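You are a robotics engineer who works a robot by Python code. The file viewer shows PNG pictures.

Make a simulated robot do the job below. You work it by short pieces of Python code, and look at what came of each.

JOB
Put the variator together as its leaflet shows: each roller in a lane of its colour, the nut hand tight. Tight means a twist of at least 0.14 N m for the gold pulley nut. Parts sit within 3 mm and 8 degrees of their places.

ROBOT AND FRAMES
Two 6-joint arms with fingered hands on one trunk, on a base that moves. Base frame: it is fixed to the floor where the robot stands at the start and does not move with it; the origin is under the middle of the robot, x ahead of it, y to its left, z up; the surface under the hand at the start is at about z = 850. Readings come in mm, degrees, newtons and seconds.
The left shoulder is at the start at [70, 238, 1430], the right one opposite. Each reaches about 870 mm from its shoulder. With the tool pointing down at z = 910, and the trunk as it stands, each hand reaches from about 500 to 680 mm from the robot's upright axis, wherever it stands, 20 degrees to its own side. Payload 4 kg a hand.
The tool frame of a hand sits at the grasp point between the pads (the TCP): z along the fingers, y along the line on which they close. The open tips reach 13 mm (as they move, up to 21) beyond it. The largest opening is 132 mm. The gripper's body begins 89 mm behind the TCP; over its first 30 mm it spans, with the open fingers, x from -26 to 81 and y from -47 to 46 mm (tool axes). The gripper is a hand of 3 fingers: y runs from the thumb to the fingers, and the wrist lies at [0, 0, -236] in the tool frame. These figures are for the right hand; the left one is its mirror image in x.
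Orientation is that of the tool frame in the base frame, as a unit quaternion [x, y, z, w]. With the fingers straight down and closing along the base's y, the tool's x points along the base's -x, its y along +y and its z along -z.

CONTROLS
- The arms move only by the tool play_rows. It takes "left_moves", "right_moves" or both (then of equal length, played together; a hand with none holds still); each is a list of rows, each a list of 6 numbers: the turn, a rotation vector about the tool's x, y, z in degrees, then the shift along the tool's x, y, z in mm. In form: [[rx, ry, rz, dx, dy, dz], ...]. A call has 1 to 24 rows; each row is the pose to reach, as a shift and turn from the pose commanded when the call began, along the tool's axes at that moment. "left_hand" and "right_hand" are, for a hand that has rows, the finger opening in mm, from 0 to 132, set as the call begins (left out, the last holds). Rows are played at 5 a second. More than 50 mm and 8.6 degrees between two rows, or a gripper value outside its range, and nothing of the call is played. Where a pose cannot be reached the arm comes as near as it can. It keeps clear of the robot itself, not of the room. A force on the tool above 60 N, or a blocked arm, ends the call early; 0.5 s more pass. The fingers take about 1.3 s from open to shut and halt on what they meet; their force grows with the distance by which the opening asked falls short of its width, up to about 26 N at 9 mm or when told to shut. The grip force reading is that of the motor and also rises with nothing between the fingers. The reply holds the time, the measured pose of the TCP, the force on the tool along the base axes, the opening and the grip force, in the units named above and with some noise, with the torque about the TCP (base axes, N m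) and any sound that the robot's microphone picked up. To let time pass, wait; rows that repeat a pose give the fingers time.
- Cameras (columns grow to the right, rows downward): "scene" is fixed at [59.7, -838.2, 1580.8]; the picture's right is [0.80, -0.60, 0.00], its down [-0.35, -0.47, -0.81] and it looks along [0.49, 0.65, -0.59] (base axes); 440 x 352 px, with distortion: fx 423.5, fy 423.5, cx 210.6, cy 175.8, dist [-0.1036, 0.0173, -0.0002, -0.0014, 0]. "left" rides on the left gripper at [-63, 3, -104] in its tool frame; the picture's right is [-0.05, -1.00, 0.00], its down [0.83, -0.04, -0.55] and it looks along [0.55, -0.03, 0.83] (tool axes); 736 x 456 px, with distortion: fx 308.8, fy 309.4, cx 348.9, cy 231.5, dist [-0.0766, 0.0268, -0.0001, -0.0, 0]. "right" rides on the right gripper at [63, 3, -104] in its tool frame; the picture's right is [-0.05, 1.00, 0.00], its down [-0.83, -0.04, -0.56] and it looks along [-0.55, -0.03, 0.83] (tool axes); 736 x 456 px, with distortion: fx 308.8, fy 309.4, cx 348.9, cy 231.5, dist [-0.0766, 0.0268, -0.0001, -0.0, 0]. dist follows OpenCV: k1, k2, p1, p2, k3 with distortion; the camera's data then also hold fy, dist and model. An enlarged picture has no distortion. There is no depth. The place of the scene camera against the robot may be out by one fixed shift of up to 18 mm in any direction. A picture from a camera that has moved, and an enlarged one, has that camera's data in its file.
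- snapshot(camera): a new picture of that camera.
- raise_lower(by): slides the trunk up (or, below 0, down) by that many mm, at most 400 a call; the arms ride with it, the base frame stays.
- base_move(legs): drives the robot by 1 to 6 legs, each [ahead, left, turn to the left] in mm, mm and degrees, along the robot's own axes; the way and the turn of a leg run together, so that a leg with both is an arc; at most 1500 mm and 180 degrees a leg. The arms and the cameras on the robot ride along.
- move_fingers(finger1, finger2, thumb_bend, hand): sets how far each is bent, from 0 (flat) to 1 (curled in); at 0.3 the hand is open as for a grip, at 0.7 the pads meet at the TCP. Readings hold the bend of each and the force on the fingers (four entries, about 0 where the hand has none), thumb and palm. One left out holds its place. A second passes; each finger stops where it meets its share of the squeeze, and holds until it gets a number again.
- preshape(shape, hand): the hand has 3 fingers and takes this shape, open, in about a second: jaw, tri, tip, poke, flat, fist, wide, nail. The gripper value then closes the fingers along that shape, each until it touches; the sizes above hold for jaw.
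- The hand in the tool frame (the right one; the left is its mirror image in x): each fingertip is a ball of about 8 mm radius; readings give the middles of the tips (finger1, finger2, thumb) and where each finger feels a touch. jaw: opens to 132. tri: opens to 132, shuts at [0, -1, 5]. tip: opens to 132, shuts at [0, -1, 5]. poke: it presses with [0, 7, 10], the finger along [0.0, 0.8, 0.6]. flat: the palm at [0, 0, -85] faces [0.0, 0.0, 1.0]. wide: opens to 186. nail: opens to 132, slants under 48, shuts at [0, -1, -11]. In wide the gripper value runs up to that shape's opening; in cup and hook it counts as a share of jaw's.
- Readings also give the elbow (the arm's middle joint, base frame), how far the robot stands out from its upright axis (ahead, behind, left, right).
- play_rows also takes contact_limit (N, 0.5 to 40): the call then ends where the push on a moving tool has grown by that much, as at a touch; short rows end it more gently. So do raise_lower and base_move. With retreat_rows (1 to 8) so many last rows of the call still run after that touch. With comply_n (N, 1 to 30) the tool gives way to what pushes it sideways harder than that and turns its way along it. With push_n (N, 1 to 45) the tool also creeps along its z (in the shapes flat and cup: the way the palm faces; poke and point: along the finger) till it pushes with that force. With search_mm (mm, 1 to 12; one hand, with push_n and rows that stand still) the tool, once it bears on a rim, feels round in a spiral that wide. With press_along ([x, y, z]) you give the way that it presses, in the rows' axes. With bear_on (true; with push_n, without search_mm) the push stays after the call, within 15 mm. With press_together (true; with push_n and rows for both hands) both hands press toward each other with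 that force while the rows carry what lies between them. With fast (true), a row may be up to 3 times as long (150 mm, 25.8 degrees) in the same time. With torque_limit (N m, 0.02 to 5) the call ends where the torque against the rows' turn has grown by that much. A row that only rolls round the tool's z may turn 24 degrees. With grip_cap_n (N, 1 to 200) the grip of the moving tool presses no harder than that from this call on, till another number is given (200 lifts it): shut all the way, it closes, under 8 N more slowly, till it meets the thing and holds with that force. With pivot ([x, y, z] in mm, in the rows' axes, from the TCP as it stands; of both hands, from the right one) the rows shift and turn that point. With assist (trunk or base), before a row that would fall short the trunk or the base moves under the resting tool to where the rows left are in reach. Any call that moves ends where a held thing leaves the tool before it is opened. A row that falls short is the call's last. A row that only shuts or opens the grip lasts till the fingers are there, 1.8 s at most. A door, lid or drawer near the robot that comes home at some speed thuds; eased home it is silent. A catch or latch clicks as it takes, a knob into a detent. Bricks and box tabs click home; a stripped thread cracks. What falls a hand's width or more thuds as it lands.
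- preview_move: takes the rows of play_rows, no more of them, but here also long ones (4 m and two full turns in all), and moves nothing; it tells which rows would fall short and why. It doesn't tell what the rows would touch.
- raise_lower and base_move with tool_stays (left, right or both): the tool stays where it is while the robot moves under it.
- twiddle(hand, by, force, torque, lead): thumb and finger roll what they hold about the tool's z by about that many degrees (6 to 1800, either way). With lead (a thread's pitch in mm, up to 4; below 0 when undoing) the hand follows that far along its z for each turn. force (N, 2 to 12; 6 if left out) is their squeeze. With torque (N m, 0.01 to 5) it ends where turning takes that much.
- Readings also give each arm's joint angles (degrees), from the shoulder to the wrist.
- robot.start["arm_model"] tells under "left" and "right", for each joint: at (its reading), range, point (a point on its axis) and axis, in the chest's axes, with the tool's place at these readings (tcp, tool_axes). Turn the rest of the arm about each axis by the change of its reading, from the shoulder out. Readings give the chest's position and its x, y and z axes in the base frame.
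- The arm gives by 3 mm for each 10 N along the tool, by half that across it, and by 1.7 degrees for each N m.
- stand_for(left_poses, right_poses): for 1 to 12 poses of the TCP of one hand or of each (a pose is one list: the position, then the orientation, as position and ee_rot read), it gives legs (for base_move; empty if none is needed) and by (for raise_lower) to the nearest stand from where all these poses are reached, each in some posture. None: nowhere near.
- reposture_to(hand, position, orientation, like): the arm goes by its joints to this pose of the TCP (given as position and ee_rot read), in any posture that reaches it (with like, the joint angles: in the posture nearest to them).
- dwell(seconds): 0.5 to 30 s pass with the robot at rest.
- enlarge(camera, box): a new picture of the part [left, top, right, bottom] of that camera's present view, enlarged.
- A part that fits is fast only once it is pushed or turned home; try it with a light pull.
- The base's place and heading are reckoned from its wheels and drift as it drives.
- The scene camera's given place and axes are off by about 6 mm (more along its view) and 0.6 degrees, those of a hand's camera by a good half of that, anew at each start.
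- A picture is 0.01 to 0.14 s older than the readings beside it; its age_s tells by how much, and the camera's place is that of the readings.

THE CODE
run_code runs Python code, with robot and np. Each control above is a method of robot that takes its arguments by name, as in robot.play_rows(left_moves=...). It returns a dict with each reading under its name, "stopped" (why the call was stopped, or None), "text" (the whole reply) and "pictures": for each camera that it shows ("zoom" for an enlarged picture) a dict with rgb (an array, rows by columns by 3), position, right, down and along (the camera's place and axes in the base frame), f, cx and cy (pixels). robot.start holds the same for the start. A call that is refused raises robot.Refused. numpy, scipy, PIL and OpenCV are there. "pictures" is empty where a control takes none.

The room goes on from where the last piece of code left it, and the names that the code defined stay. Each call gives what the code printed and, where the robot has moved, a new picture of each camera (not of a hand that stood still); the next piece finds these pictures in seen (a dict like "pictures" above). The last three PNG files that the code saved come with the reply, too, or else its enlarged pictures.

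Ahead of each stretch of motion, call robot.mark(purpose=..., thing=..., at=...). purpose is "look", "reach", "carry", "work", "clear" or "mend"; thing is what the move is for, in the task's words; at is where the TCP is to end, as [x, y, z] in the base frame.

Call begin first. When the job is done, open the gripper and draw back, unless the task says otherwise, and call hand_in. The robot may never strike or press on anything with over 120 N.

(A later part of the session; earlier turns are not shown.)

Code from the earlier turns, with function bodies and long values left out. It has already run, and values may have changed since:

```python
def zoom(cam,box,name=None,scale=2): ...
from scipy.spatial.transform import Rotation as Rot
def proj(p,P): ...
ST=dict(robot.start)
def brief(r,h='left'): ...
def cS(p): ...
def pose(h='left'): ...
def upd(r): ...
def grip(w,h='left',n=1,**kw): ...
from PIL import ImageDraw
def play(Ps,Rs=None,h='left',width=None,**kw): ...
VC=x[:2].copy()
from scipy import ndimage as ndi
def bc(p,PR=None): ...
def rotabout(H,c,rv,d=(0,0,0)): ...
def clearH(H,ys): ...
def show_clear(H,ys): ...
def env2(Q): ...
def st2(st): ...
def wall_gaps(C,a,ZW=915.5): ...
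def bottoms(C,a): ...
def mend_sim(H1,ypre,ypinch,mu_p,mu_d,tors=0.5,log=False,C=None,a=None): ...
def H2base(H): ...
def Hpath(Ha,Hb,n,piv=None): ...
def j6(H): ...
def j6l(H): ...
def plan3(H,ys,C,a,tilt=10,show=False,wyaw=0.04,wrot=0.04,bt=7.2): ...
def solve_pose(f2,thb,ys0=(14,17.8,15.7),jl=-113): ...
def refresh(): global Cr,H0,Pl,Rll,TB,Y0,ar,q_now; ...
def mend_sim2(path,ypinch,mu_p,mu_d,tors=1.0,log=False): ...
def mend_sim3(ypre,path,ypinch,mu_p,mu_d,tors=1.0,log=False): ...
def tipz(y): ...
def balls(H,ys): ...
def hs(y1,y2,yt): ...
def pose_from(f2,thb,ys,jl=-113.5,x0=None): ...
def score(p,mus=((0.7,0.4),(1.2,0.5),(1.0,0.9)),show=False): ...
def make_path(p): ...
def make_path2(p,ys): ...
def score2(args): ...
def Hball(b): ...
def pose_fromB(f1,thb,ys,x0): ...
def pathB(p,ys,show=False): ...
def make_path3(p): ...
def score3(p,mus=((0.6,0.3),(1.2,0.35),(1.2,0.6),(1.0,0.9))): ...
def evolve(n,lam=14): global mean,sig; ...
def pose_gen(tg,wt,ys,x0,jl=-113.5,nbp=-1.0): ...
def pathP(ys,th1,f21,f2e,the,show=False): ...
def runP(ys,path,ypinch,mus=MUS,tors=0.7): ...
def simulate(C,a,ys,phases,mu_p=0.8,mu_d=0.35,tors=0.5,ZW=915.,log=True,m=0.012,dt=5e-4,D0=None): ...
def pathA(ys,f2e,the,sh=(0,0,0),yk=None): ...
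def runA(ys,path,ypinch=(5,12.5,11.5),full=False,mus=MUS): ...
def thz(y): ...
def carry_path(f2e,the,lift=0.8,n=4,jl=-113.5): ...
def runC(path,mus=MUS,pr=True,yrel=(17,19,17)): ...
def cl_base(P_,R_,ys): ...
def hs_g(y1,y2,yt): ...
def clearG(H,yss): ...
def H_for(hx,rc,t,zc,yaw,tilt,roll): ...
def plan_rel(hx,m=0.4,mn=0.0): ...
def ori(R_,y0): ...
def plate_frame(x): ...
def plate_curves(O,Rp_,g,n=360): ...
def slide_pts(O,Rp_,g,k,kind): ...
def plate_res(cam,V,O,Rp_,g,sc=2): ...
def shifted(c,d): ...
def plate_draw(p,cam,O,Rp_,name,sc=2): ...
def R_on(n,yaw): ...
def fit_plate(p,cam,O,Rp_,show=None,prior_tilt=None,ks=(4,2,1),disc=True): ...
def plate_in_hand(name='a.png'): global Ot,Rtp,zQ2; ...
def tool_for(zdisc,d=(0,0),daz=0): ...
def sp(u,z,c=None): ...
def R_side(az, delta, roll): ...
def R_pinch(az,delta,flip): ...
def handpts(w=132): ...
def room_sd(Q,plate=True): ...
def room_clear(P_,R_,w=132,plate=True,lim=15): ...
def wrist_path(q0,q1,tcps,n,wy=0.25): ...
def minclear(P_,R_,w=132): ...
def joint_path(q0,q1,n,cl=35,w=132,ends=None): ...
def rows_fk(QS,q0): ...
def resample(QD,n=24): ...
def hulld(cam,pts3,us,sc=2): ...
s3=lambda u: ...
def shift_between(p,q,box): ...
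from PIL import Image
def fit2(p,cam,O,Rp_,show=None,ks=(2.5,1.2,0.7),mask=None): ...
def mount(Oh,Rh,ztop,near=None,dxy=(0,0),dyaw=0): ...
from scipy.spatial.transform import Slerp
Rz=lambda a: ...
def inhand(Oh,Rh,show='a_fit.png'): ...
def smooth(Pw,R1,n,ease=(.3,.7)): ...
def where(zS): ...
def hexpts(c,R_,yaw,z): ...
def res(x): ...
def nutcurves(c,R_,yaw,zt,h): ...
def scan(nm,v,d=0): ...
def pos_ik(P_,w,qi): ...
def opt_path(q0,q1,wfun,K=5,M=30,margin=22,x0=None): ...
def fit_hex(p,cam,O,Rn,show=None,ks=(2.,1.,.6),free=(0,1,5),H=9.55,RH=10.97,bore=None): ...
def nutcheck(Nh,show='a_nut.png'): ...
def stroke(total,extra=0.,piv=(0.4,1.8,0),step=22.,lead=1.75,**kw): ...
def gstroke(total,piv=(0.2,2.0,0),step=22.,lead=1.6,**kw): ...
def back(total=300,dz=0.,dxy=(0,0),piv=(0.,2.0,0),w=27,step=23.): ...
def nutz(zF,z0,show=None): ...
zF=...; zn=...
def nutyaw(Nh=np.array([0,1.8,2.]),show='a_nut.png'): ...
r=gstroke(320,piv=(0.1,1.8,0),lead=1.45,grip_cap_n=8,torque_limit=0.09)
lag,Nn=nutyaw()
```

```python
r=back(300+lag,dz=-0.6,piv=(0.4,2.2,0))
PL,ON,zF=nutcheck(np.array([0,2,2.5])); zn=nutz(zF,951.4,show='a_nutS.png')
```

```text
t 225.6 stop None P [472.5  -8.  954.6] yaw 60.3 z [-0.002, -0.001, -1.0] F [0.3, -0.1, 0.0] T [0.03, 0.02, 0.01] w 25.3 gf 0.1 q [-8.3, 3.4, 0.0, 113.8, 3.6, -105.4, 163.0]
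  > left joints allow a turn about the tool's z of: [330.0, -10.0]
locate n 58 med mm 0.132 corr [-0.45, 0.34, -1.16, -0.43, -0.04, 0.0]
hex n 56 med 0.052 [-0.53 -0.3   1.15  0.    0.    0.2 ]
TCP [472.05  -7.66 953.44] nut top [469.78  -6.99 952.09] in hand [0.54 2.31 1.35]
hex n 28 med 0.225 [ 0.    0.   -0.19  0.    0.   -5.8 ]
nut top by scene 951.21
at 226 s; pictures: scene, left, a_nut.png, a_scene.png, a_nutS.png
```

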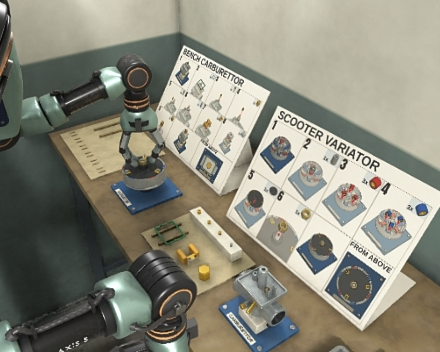

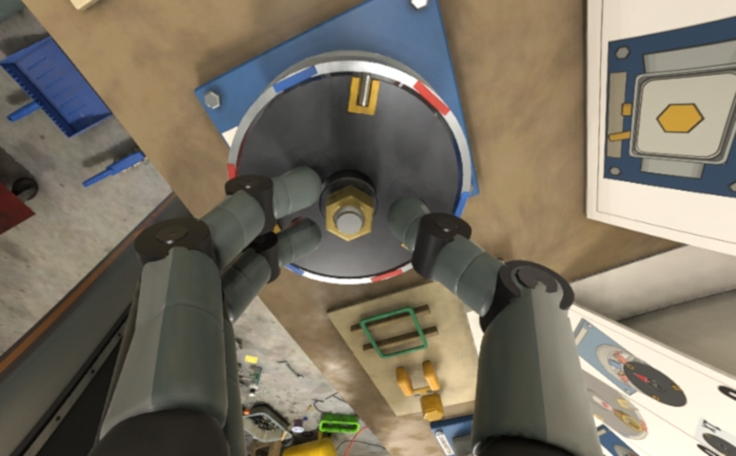

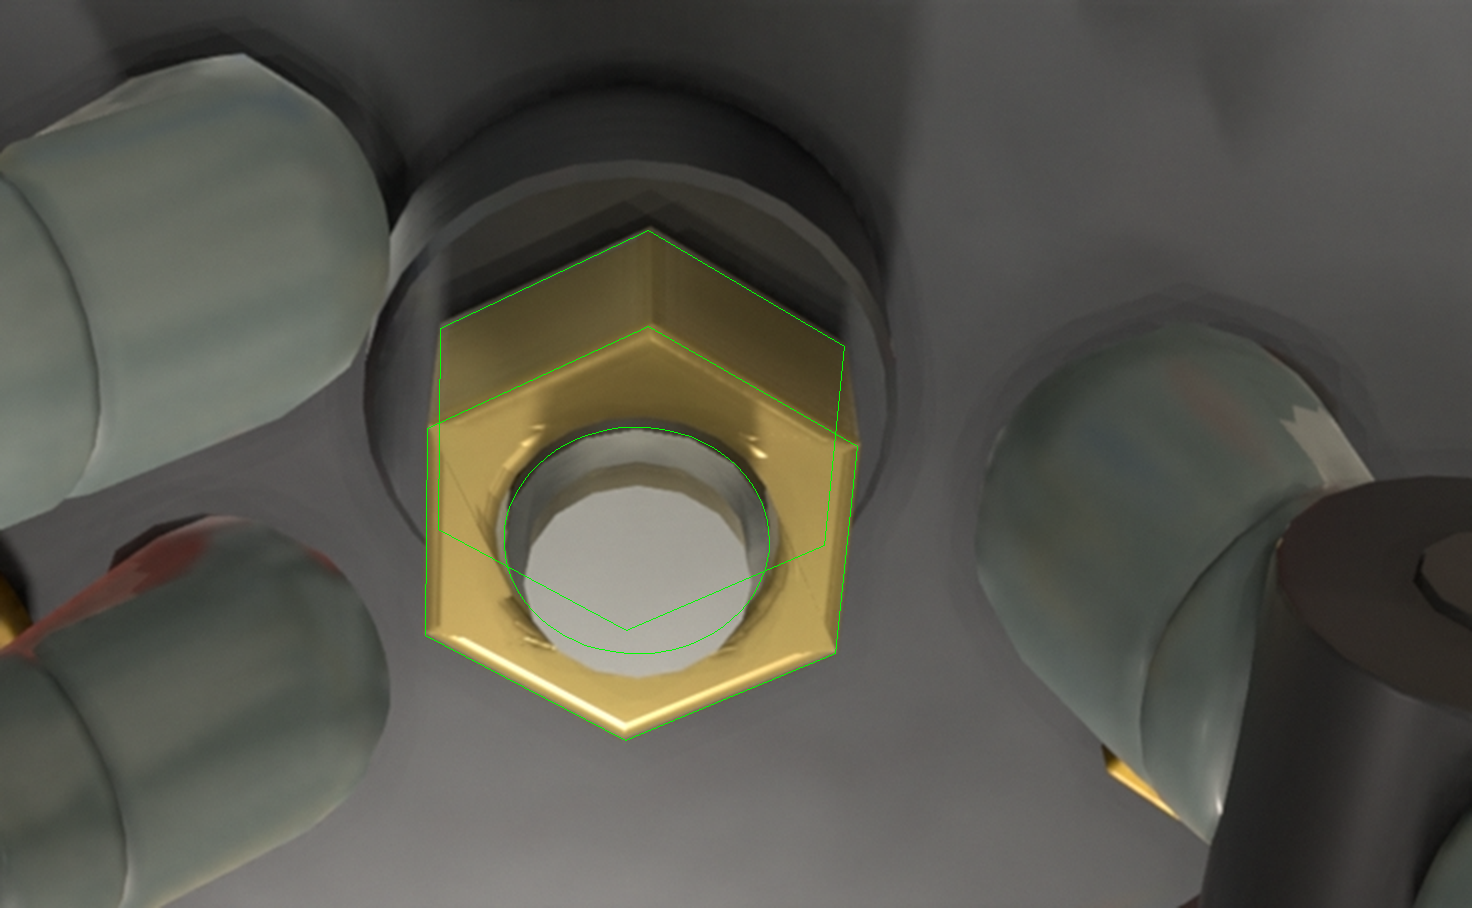

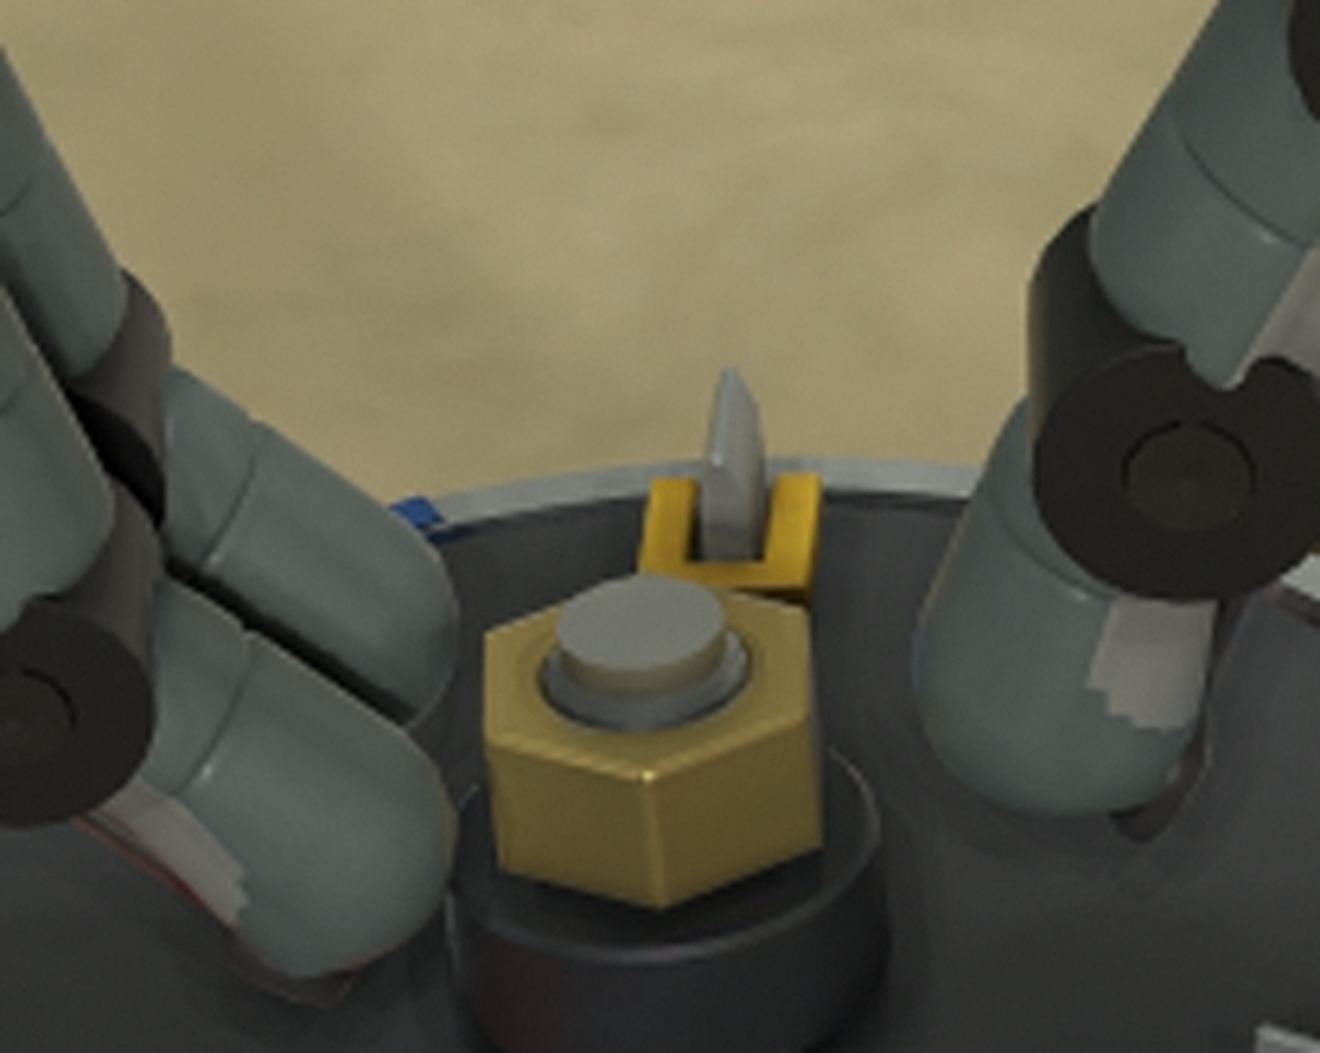

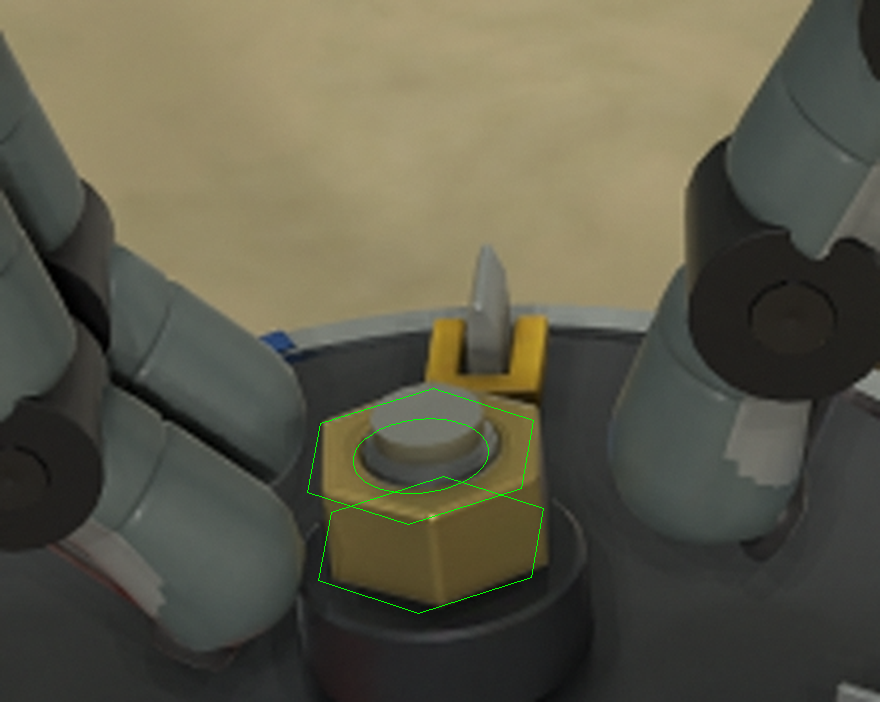

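```python
def gstroke2(total,rise=0.,dz=0.,piv=(0.2,2.0,0),step=22.,sh=(0,0),**kw):
    n=int(np.ceil(abs(total)/step+1)); w=np.ones(n); w[0]=w[-1]=.5; u=np.cumsum(w)/w.sum()
    rows=[[0,0,0,sh[0],sh[1],-rise]]*2+[[0,0,float(v*total),sh[0],sh[1],float(dz*v-rise)] for v in u]
    r=upd(robot.play_rows(left_moves=rows,pivot=list(piv),left_hand=0.,**kw)); brief(r); print(ST['left_fingertips'],ST['left_finger forces'],ST.get('left_touch')); return r
robot.mark(purpose='work',thing='gold pulley nut',at=[471,-7,955])
r=gstroke2(322,rise=1.2,dz=0.6,piv=(0.1,1.9,0),sh=(0.3,0.4),grip_cap_n=7,torque_limit=0.09)
lag,Nn=nutyaw(np.array([0,1.9,3.8]))
```

```text
t 229.7 stop None P [472.3  -6.5 954.6] yaw 97.9 z [0.002, -0.001, -1.0] F [1.2, -0.5, 0.0] T [0.0, -0.02, 0.01] w 9.6 gf 4.9 q [-8.6, 3.6, 0.0, 114.2, 3.7, -105.3, -159.2]
  > left joints allow a turn about the tool's z of: [10.0, -330.0]
[[-12.2, 13.2, 5.4], [12.0, 14.0, 4.7], [-0.2, -15.3, 4.1]] [3.4, 3.7, 0.1, 0.0, 6.6, 0.0] [[-5.8, 10.5, 5.6], [5.7, 11.2, 5.4], [0.6, -8.5, 5.2]]
hex n 35 med 0.074 [-0.06  0.35  0.    0.    0.   -0.11]
lag 2.9 in hand [0.65 1.91 3.8 ]
at 230 s; pictures: scene, left, a_nut.png
```

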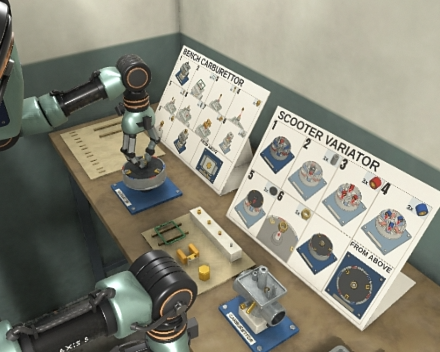

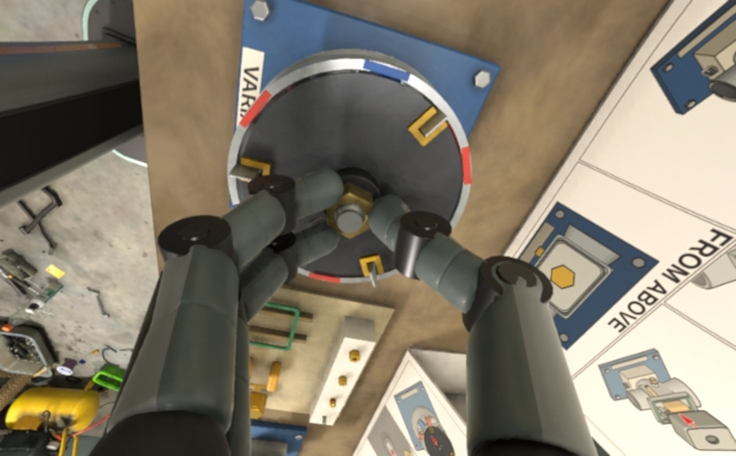

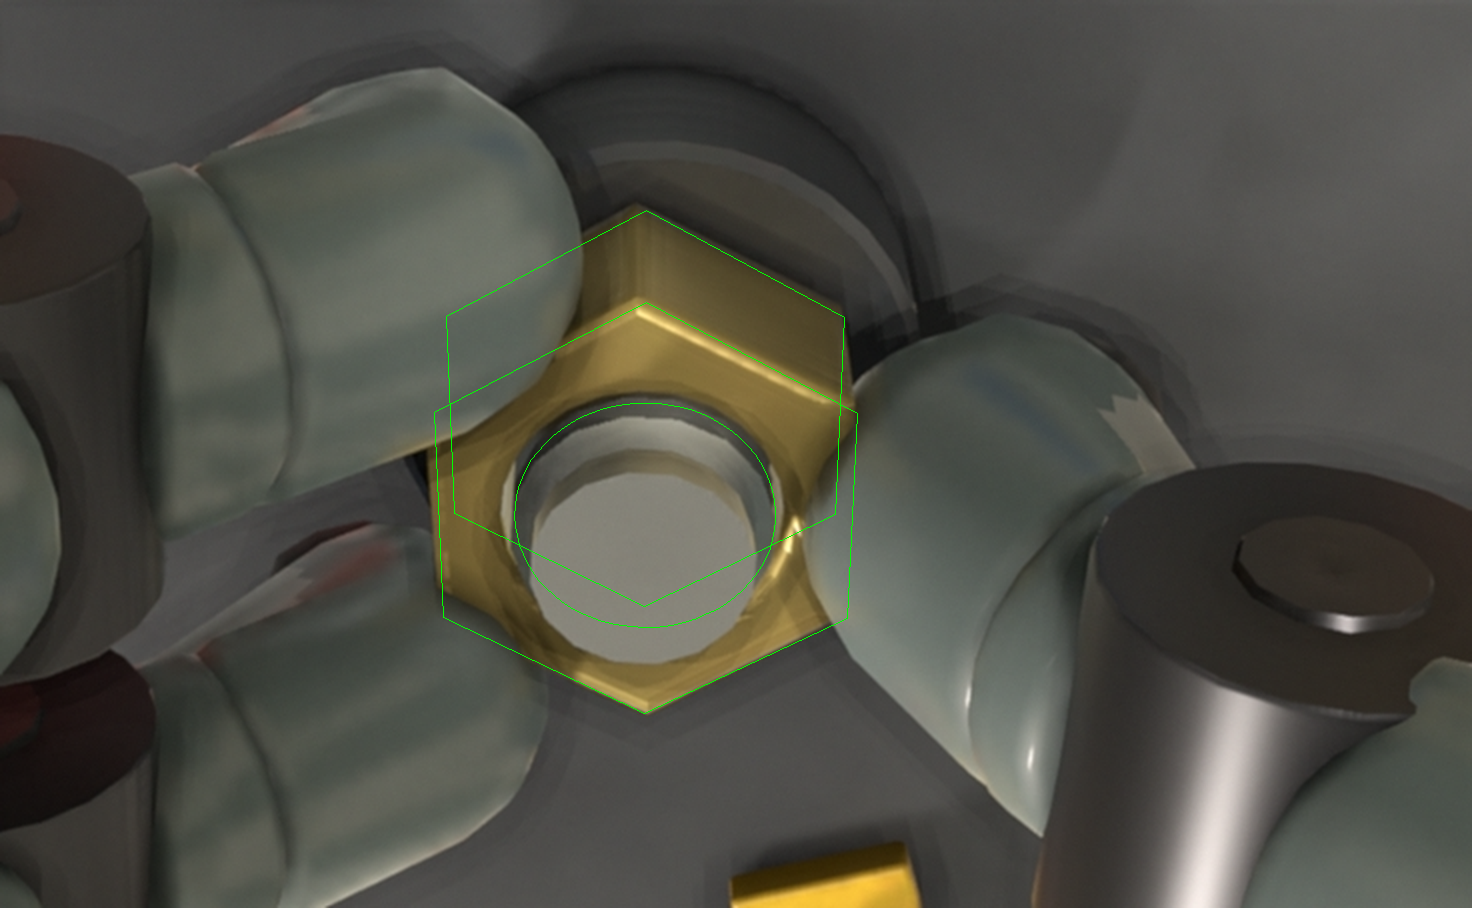

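```python
r=back(300+lag,dz=0.3,piv=(0.3,1.9,0))
PL,ON,zF=nutcheck(np.array([0,2,3.5]))
zG=zoom('scene',[135,155,152,169]); Image.fromarray(zG['rgb']).resize((1320,1087),Image.LANCZOS).save('a_gap.png')
```

```text
t 234.2 stop None P [471.2  -8.5 955.6] yaw 41.0 z [-0.003, 0.001, -1.0] F [0.5, 0.1, 0.1] T [0.01, 0.03, -0.02] w 26.1 gf 0.1 q [-8.4, 3.0, 0.0, 113.9, 3.0, -105.5, 143.6]
  > left joints allow a turn about the tool's z of: [310.0, -20.0]
locate n 59 med mm 0.09 corr [0.22, 0.13, -0.55, -0.56, 0.37, 0.06]
hex n 56 med 0.06 [0.41 0.55 1.42 0.   0.   1.55]
TCP [471.42  -8.37 955.05] nut top [470.48  -6.33 952.96] in hand [-0.65  2.15  2.07]
at 234 s; pictures: scene, left, a_nut.png, a_scene.png, a_gap.png
```

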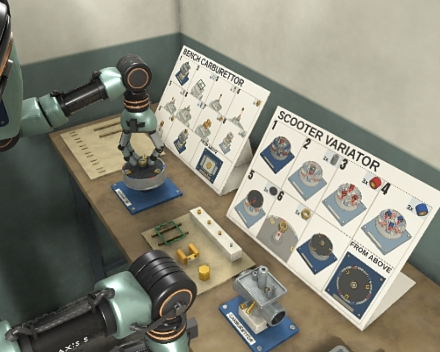

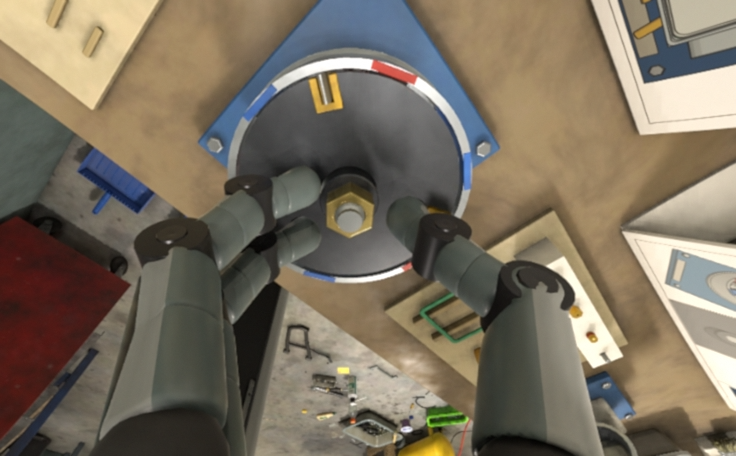

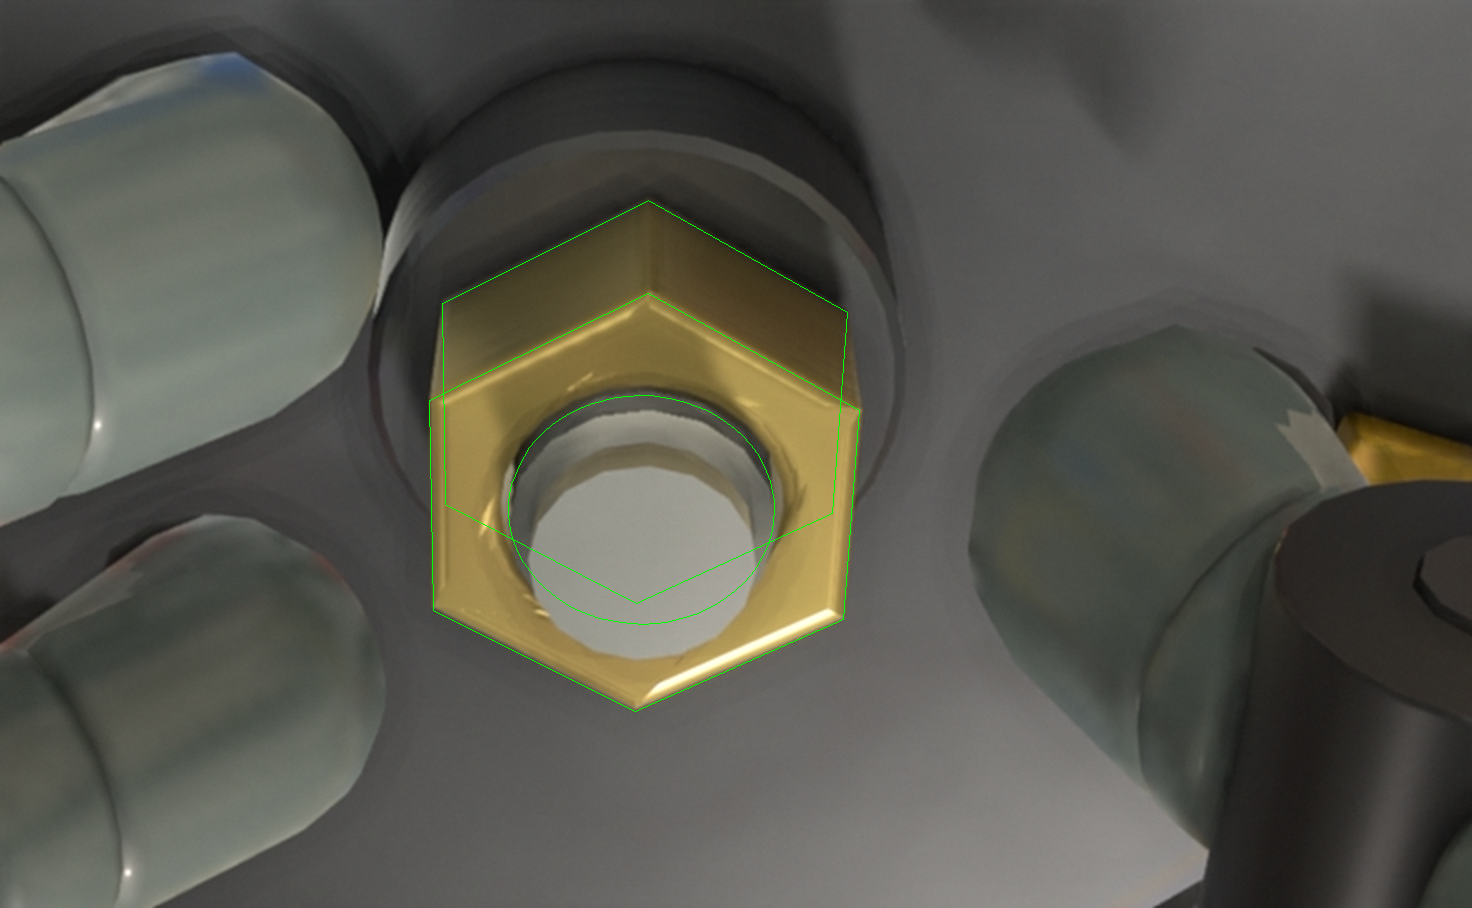

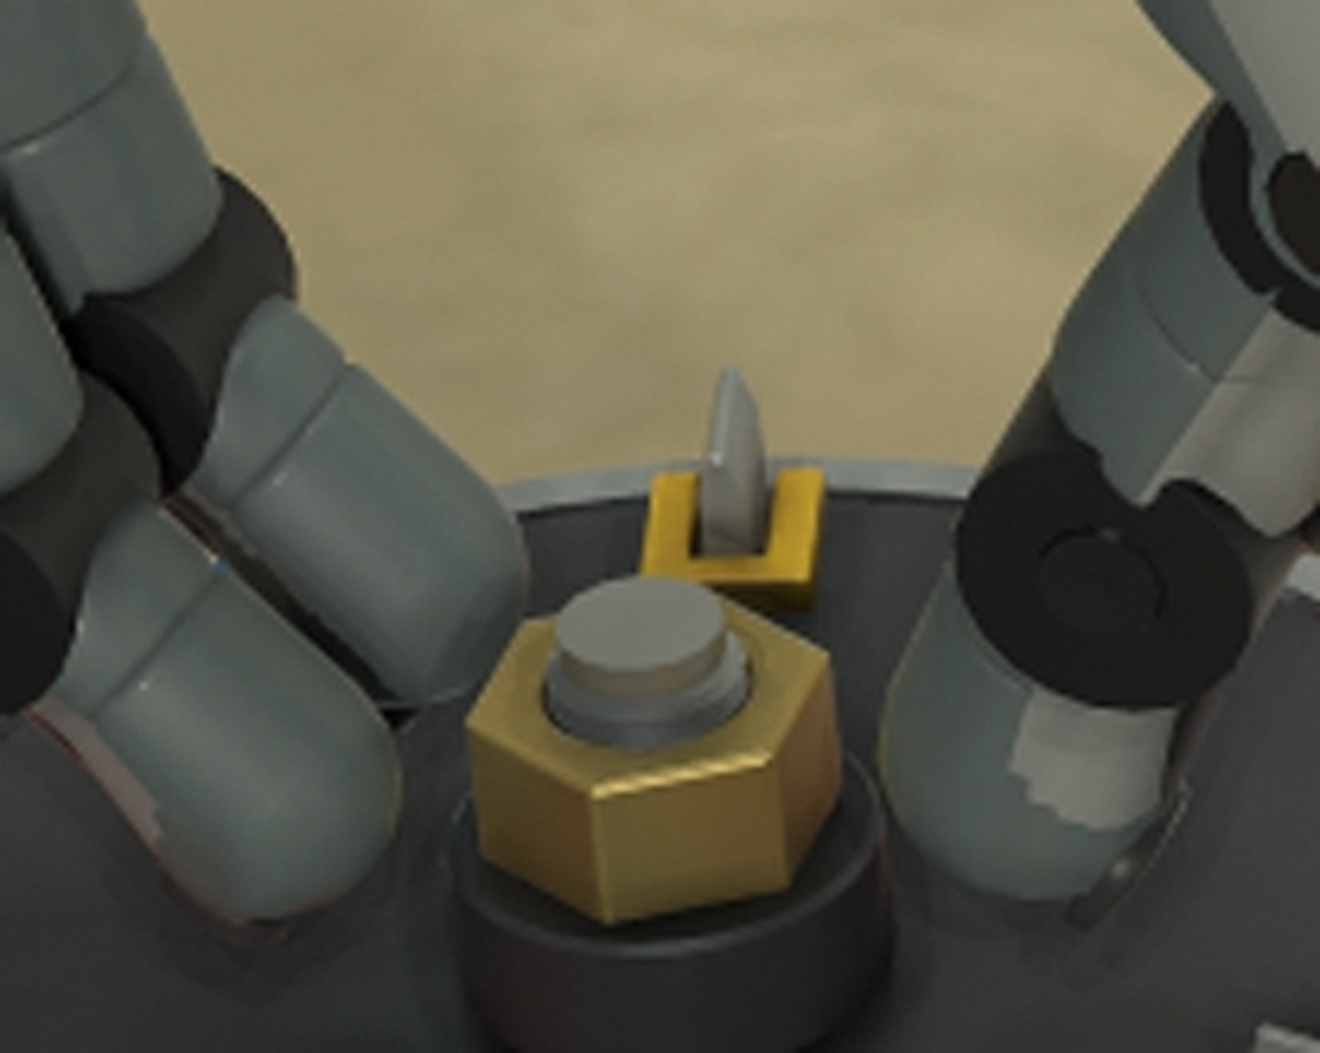

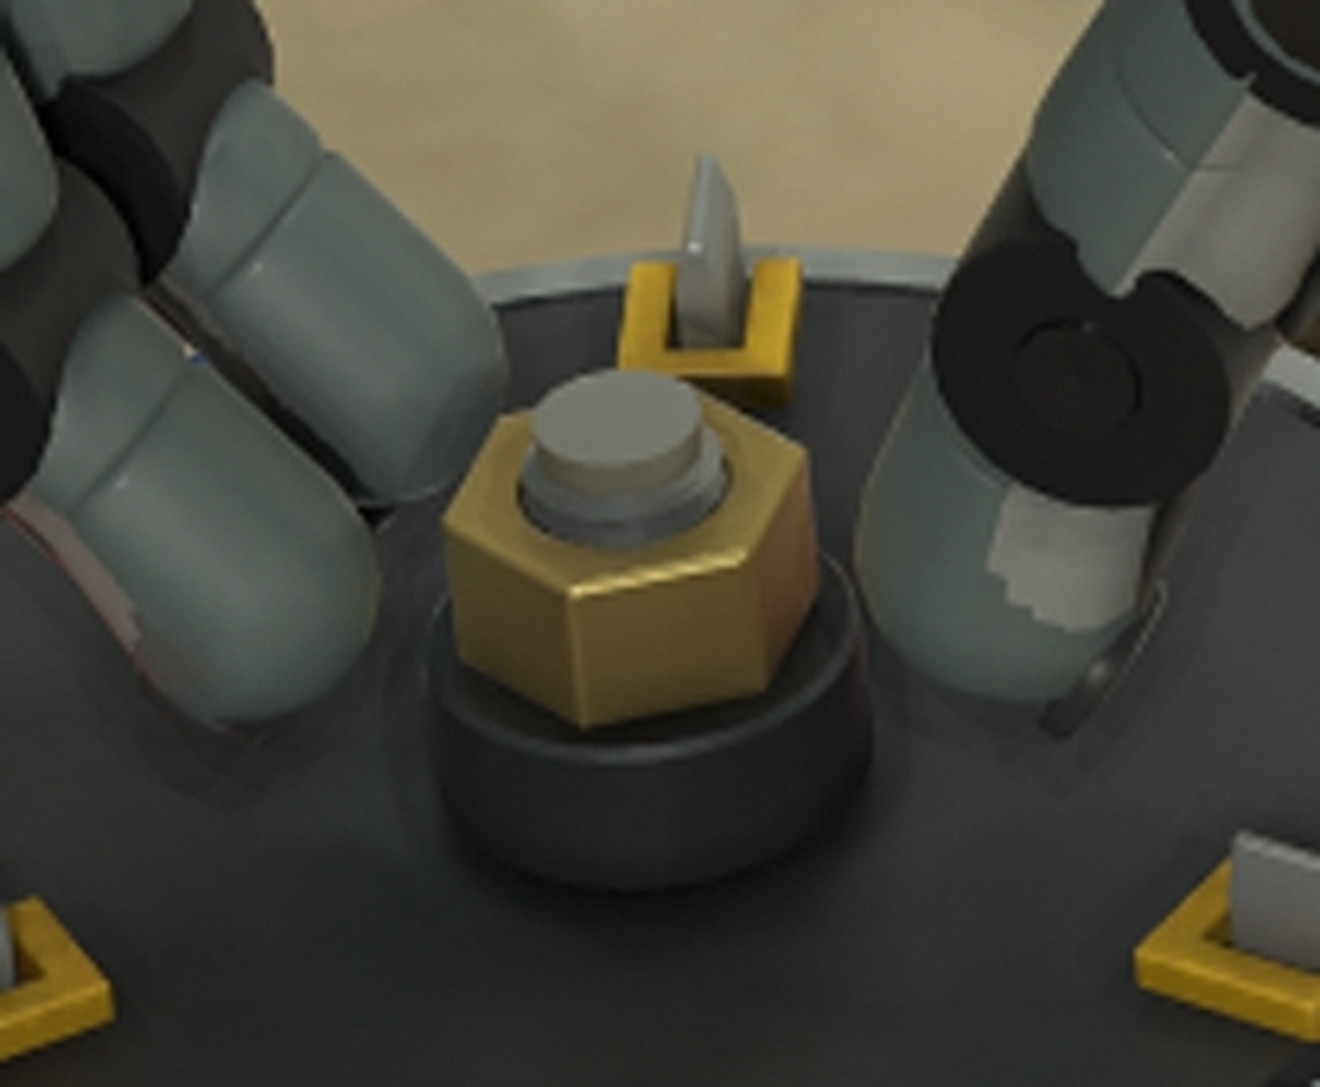

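```python
robot.mark(purpose='work',thing='gold pulley nut',at=[471,-7,954])
r=gstroke2(300,rise=-0.6,dz=0.3,piv=(0.2,1.9,0),sh=(0.3,0.2),step=14.5,grip_cap_n=12,torque_limit=0.09)
lag,Nn=nutyaw(np.array([0,1.9,4.0]))
```

```text
t 239.0 stop stopped in row 20 (left hand): the torque grew by the amount asked; the commanded pose is now the measured one P [472.5  -4.5 953.9] yaw 176.2 z [0.012, -0.006, -1.0] F [3.0, 1.3, -0.5] T [-0.06, -0.02, 0.02] w 10.4 gf 11.8 q [-9.1, 4.1, 0.0, 114.3, 4.5, -104.5, -80.7]
  > left joints allow a turn about the tool's z of: [90.0, -250.0]
  > stopped in row 20 (left hand): the torque grew by the amount asked; the commanded pose is now the measured one
[[-11.8, 14.1, 5.9], [12.2, 12.2, 4.9], [0.0, -14.1, 3.0]] [10.6, 11.7, 0.0, 0.0, 10.8, 0.0] [[-7.0, 11.6, 8.5], [7.1, 9.9, 11.9], [0.4, -7.2, 3.9]]
hex n 33 med 0.153 [ 0.15 -0.47  0.    0.    0.    3.12]
lag -5.9 in hand [-0.82  2.36  4.  ]
at 239 s; pictures: scene, left, a_nut.png
```

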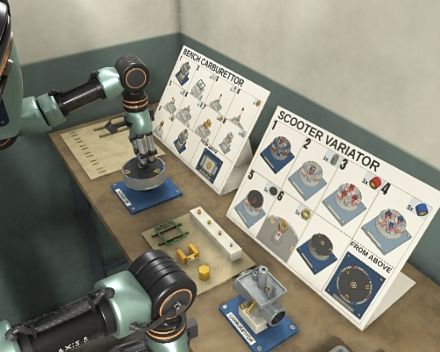

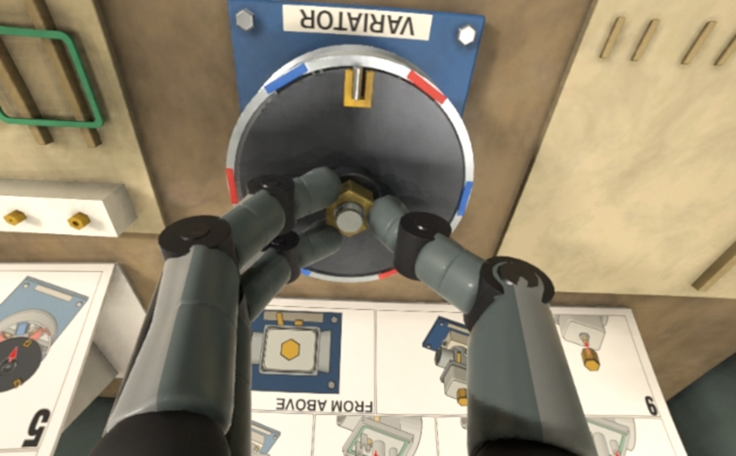

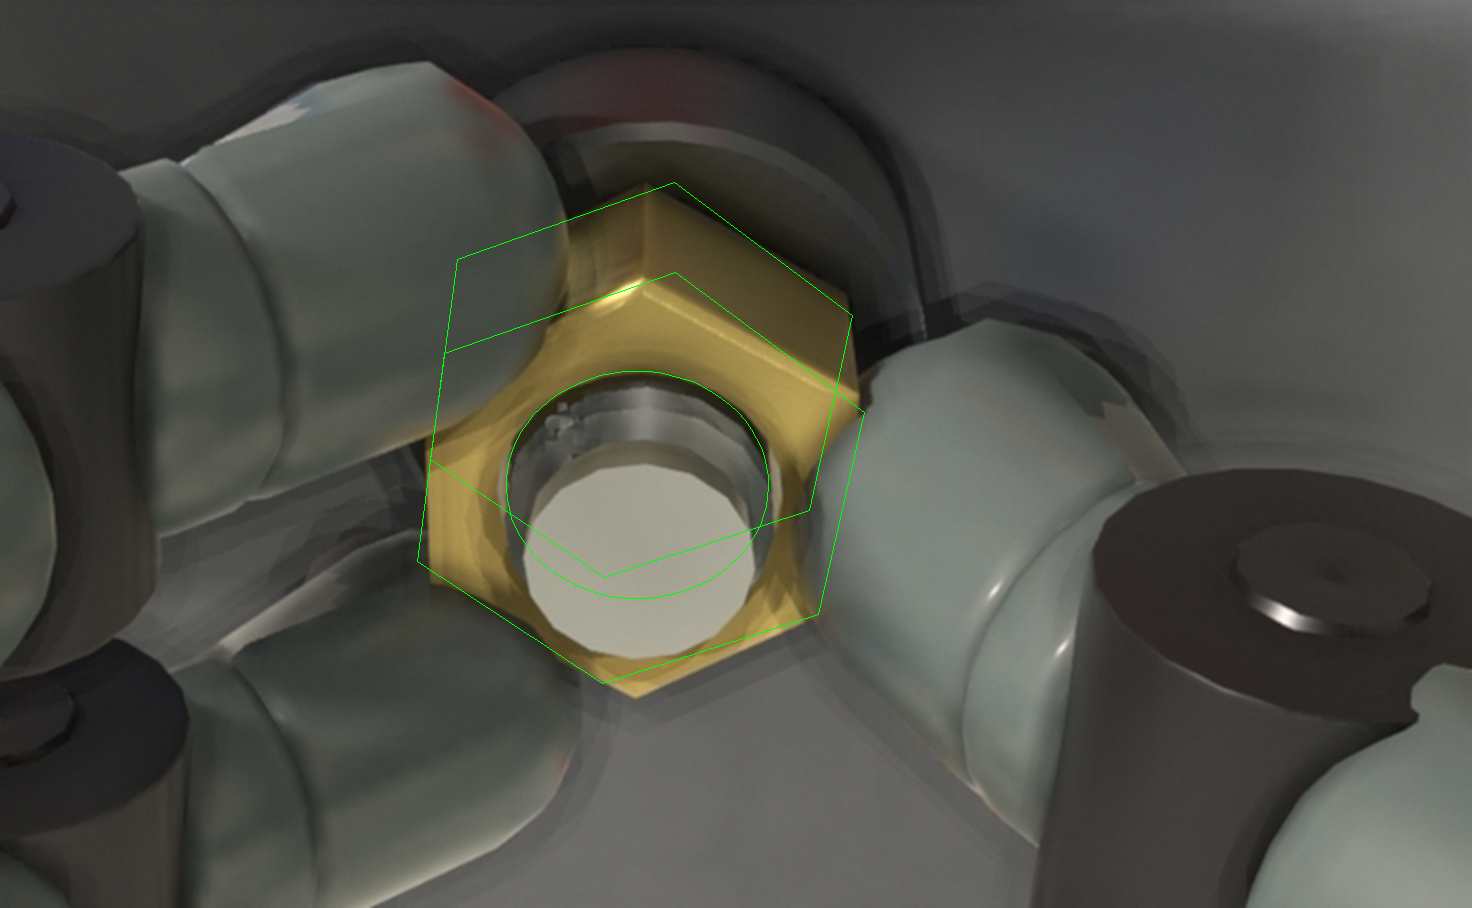

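```python
robot.mark(purpose='work',thing='gold pulley nut',at=[473,-4,955])
P0,R0_=pose(); R1_=R0_@Rot.from_euler('x',-3,degrees=True).as_matrix(); piv=np.array([0,2.,5.])
P1=P0+R0_@piv-R1_@piv+[0.6,0.2,0.7]
r=play([P0,P0+(P1-P0)*.6,P1],[R0_,Slerp([0,1],Rot.from_matrix([R0_,R1_]))(.6).as_matrix(),R1_],width=21)
zG=zoom('left',[290,160,430,260],'a_open.png'); lag,Nn=nutyaw(np.array([0,1.9,4.6]))
r=grip(0,n=2,grip_cap_n=17)
```

```text
t 240.6 stop None P [471.   -3.  953.3] yaw 176.1 z [0.006, -0.052, -0.999] F [-1.1, -0.1, -0.6] T [-0.01, 0.01, -0.02] w 20.0 gf 0.0 q [-9.4, 7.3, 0.0, 114.5, 10.3, -103.8, -78.7]
  > left joints allow a turn about the tool's z of: [90.0, -250.0]
hex n 52 med 0.09 [-0.01  0.15  0.    0.    0.   -2.06]
lag 0.9 in hand [-0.02  2.45  4.59]
t 241.7 stop None P [470.7  -3.2 953. ] yaw 176.1 z [0.004, -0.052, -0.999] F [-0.7, 0.3, 0.1] T [-0.01, 0.02, 0.03] w 9.6 gf 12.6 q [-9.4, 7.3, 0.0, 114.5, 10.4, -103.7, -78.7]
  > left joints allow a turn about the tool's z of: [90.0, -250.0]
[[-12.3, 13.1, 5.9], [12.1, 12.6, 5.1], [-0.4, -14.0, 3.3]] [6.8, 5.0, 0.0, 0.0, 11.1, 0.0] [[-7.2, 9.9, 6.0], [6.2, 10.0, 5.2], [0.7, -7.7, 4.0]]
at 242 s; pictures: scene, a_open.png, a_nut.png
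```

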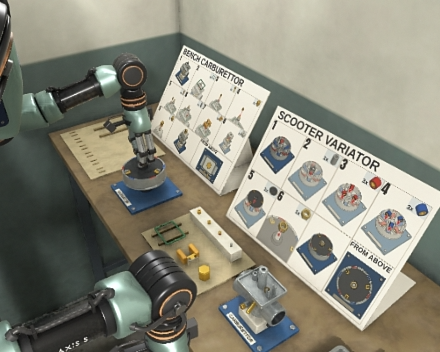

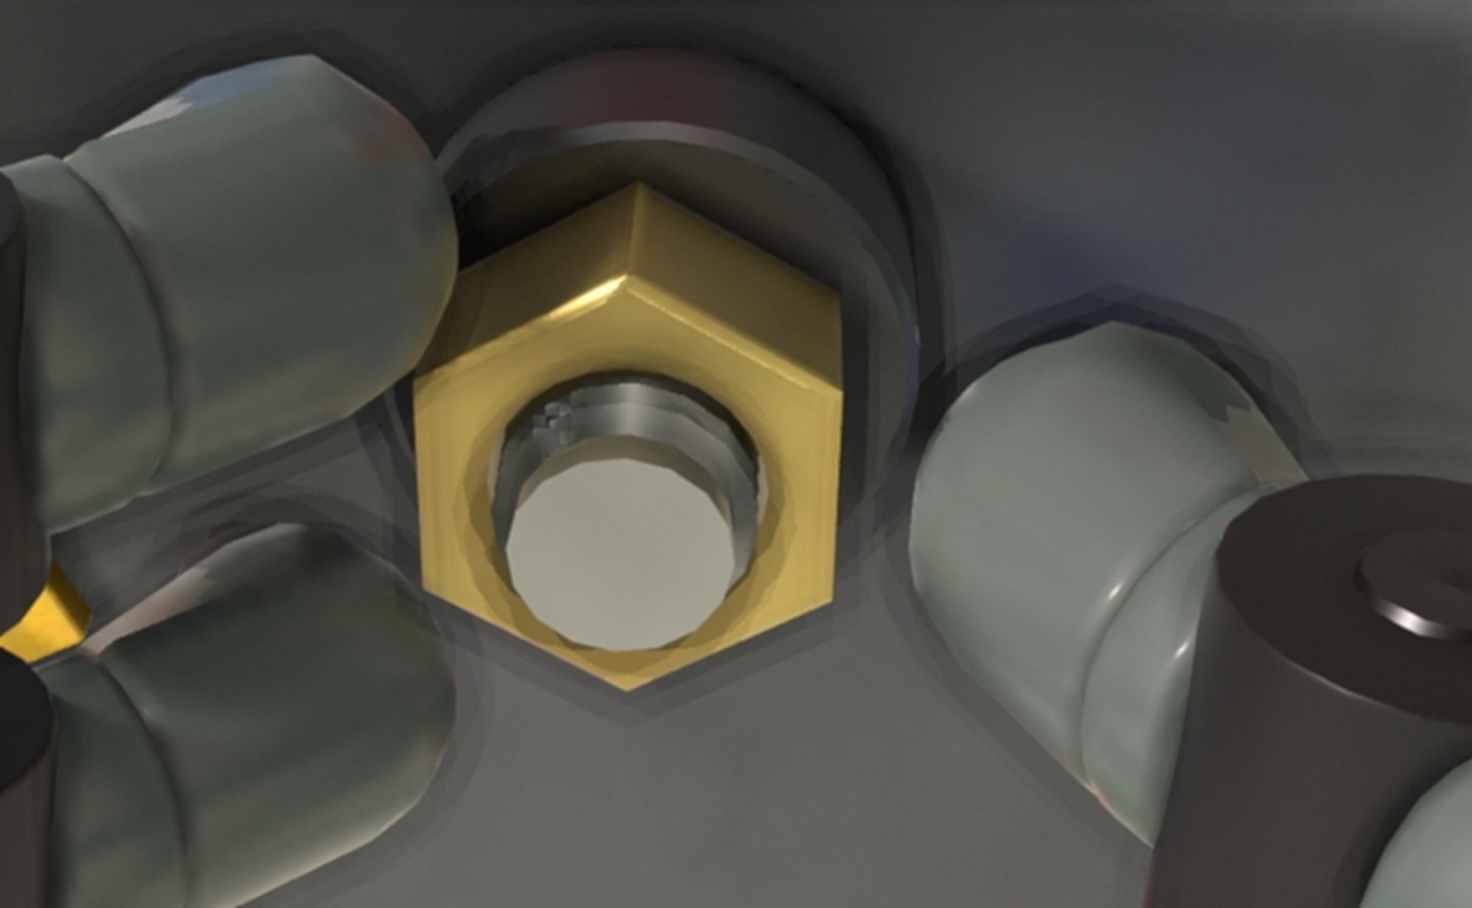

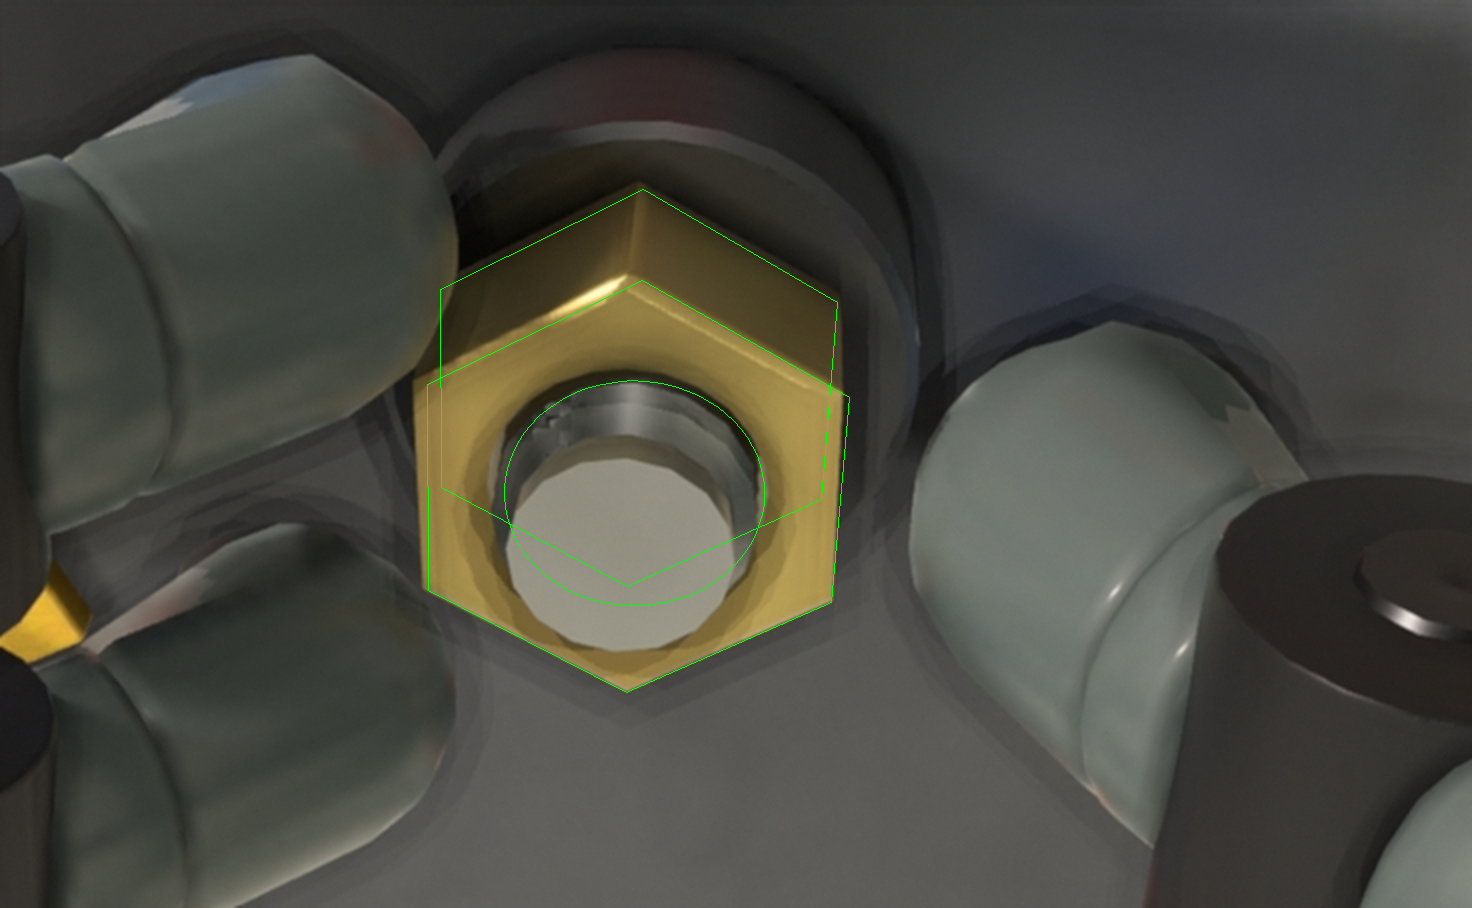

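```python
def tighten(total,step,**kw):
    P0,R0_=pose(); piv=np.array([0,2.3,4.5]); C=P0+R0_@piv; a=np.r_[0,np.arange(step/2,total,step)]
    Rs=[Rz(-v)@R0_ for v in a]; Ps=[C-R_@piv for R_ in Rs]
    r=play(Ps,Rs,**kw); print(ST['left_fingertips'],ST['left_finger forces'],ST.get('left_touch')); return r
def nutworld(show='a_nut.png',y0=None):
    z=zoom('left',[290,160,430,260]); c=bc(z); P,Rm=pose(); O=P+Rm@[0,2.3,4.3]
    im=ndi.gaussian_filter(z['rgb'].astype(float),(1,1,0)); Y=(im[...,0]+im[...,1]-2*im[...,2])/(im.sum(2)+20)
    from scipy.spatial import ConvexHull
    V=np.vstack([hexpts((0,0),10.97,0,0.),hexpts((0,0),10.97,0,-9.55)]); sc=[]
    for a in range(0,60,2):
        for dx in (-1,0,1):
            for dy in (-1,0,1):
                uv=proj(c,O+[dx*.7,dy*.7,0]+V@Rz(a).T); m=Image.new('L',(Y.shape[1],Y.shape[0])); ImageDraw.Draw(m).polygon([tuple(u) for u in uv[ConvexHull(uv).vertices]],fill=1)
                sc.append(((np.array(m)*np.clip((Y-.13)*8,-.5,1)).sum(),a,dx*.7,dy*.7))
    _,a,dx,dy=max(sc); O_,R_=fit_hex(z,c,O+[dx,dy,0],Rz(a),show=show,ks=(1,.6),free=(0,1,5)); a=np.degrees(np.arctan2(R_[1,0],R_[0,0]))%60; print('nut corner azimuth mod 60',round(a,1)); return a
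a0=nutworld(None)
robot.mark(purpose='work',thing='gold pulley nut',at=[472,-6,953])
r=tighten(80,5,torque_limit=0.19,grip_cap_n=17)
a1=nutworld()
```

```text
hex n 33 med 0.069 [ 0.22 -0.08  0.    0.    0.    1.79]
nut corner azimuth mod 60 57.8
t 246.2 stop stopped in row 13 (left hand): the torque grew by the amount asked; the commanded pose is now the measured one P [472.8  -6.4 954.9] yaw 122.0 z [-0.047, -0.043, -0.998] F [0.1, -1.0, -0.1] T [-0.02, 0.08, 0.13] w 9.6 gf 16.7 q [-6.8, 6.5, 0.0, 111.9, 9.7, -106.9, -133.3]
  > left joints allow a turn about the tool's z of: [40.0, -300.0]
  > stopped in row 13 (left hand): the torque grew by the amount asked; the commanded pose is now the measured one
[[-11.9, 13.9, 6.2], [11.8, 11.3, 5.0], [-0.4, -13.3, 4.2]] [10.8, 13.4, 0.1, 0.1, 16.2, 0.0] [[-7.3, 11.6, 11.3], [7.1, 8.8, 5.0], [1.7, -6.8, 4.0]]
hex n 31 med 0.117 [-0.4  -0.42  0.    0.    0.   -3.59]
nut corner azimuth mod 60 10.4
at 246 s; pictures: scene, left, a_nut.png
```

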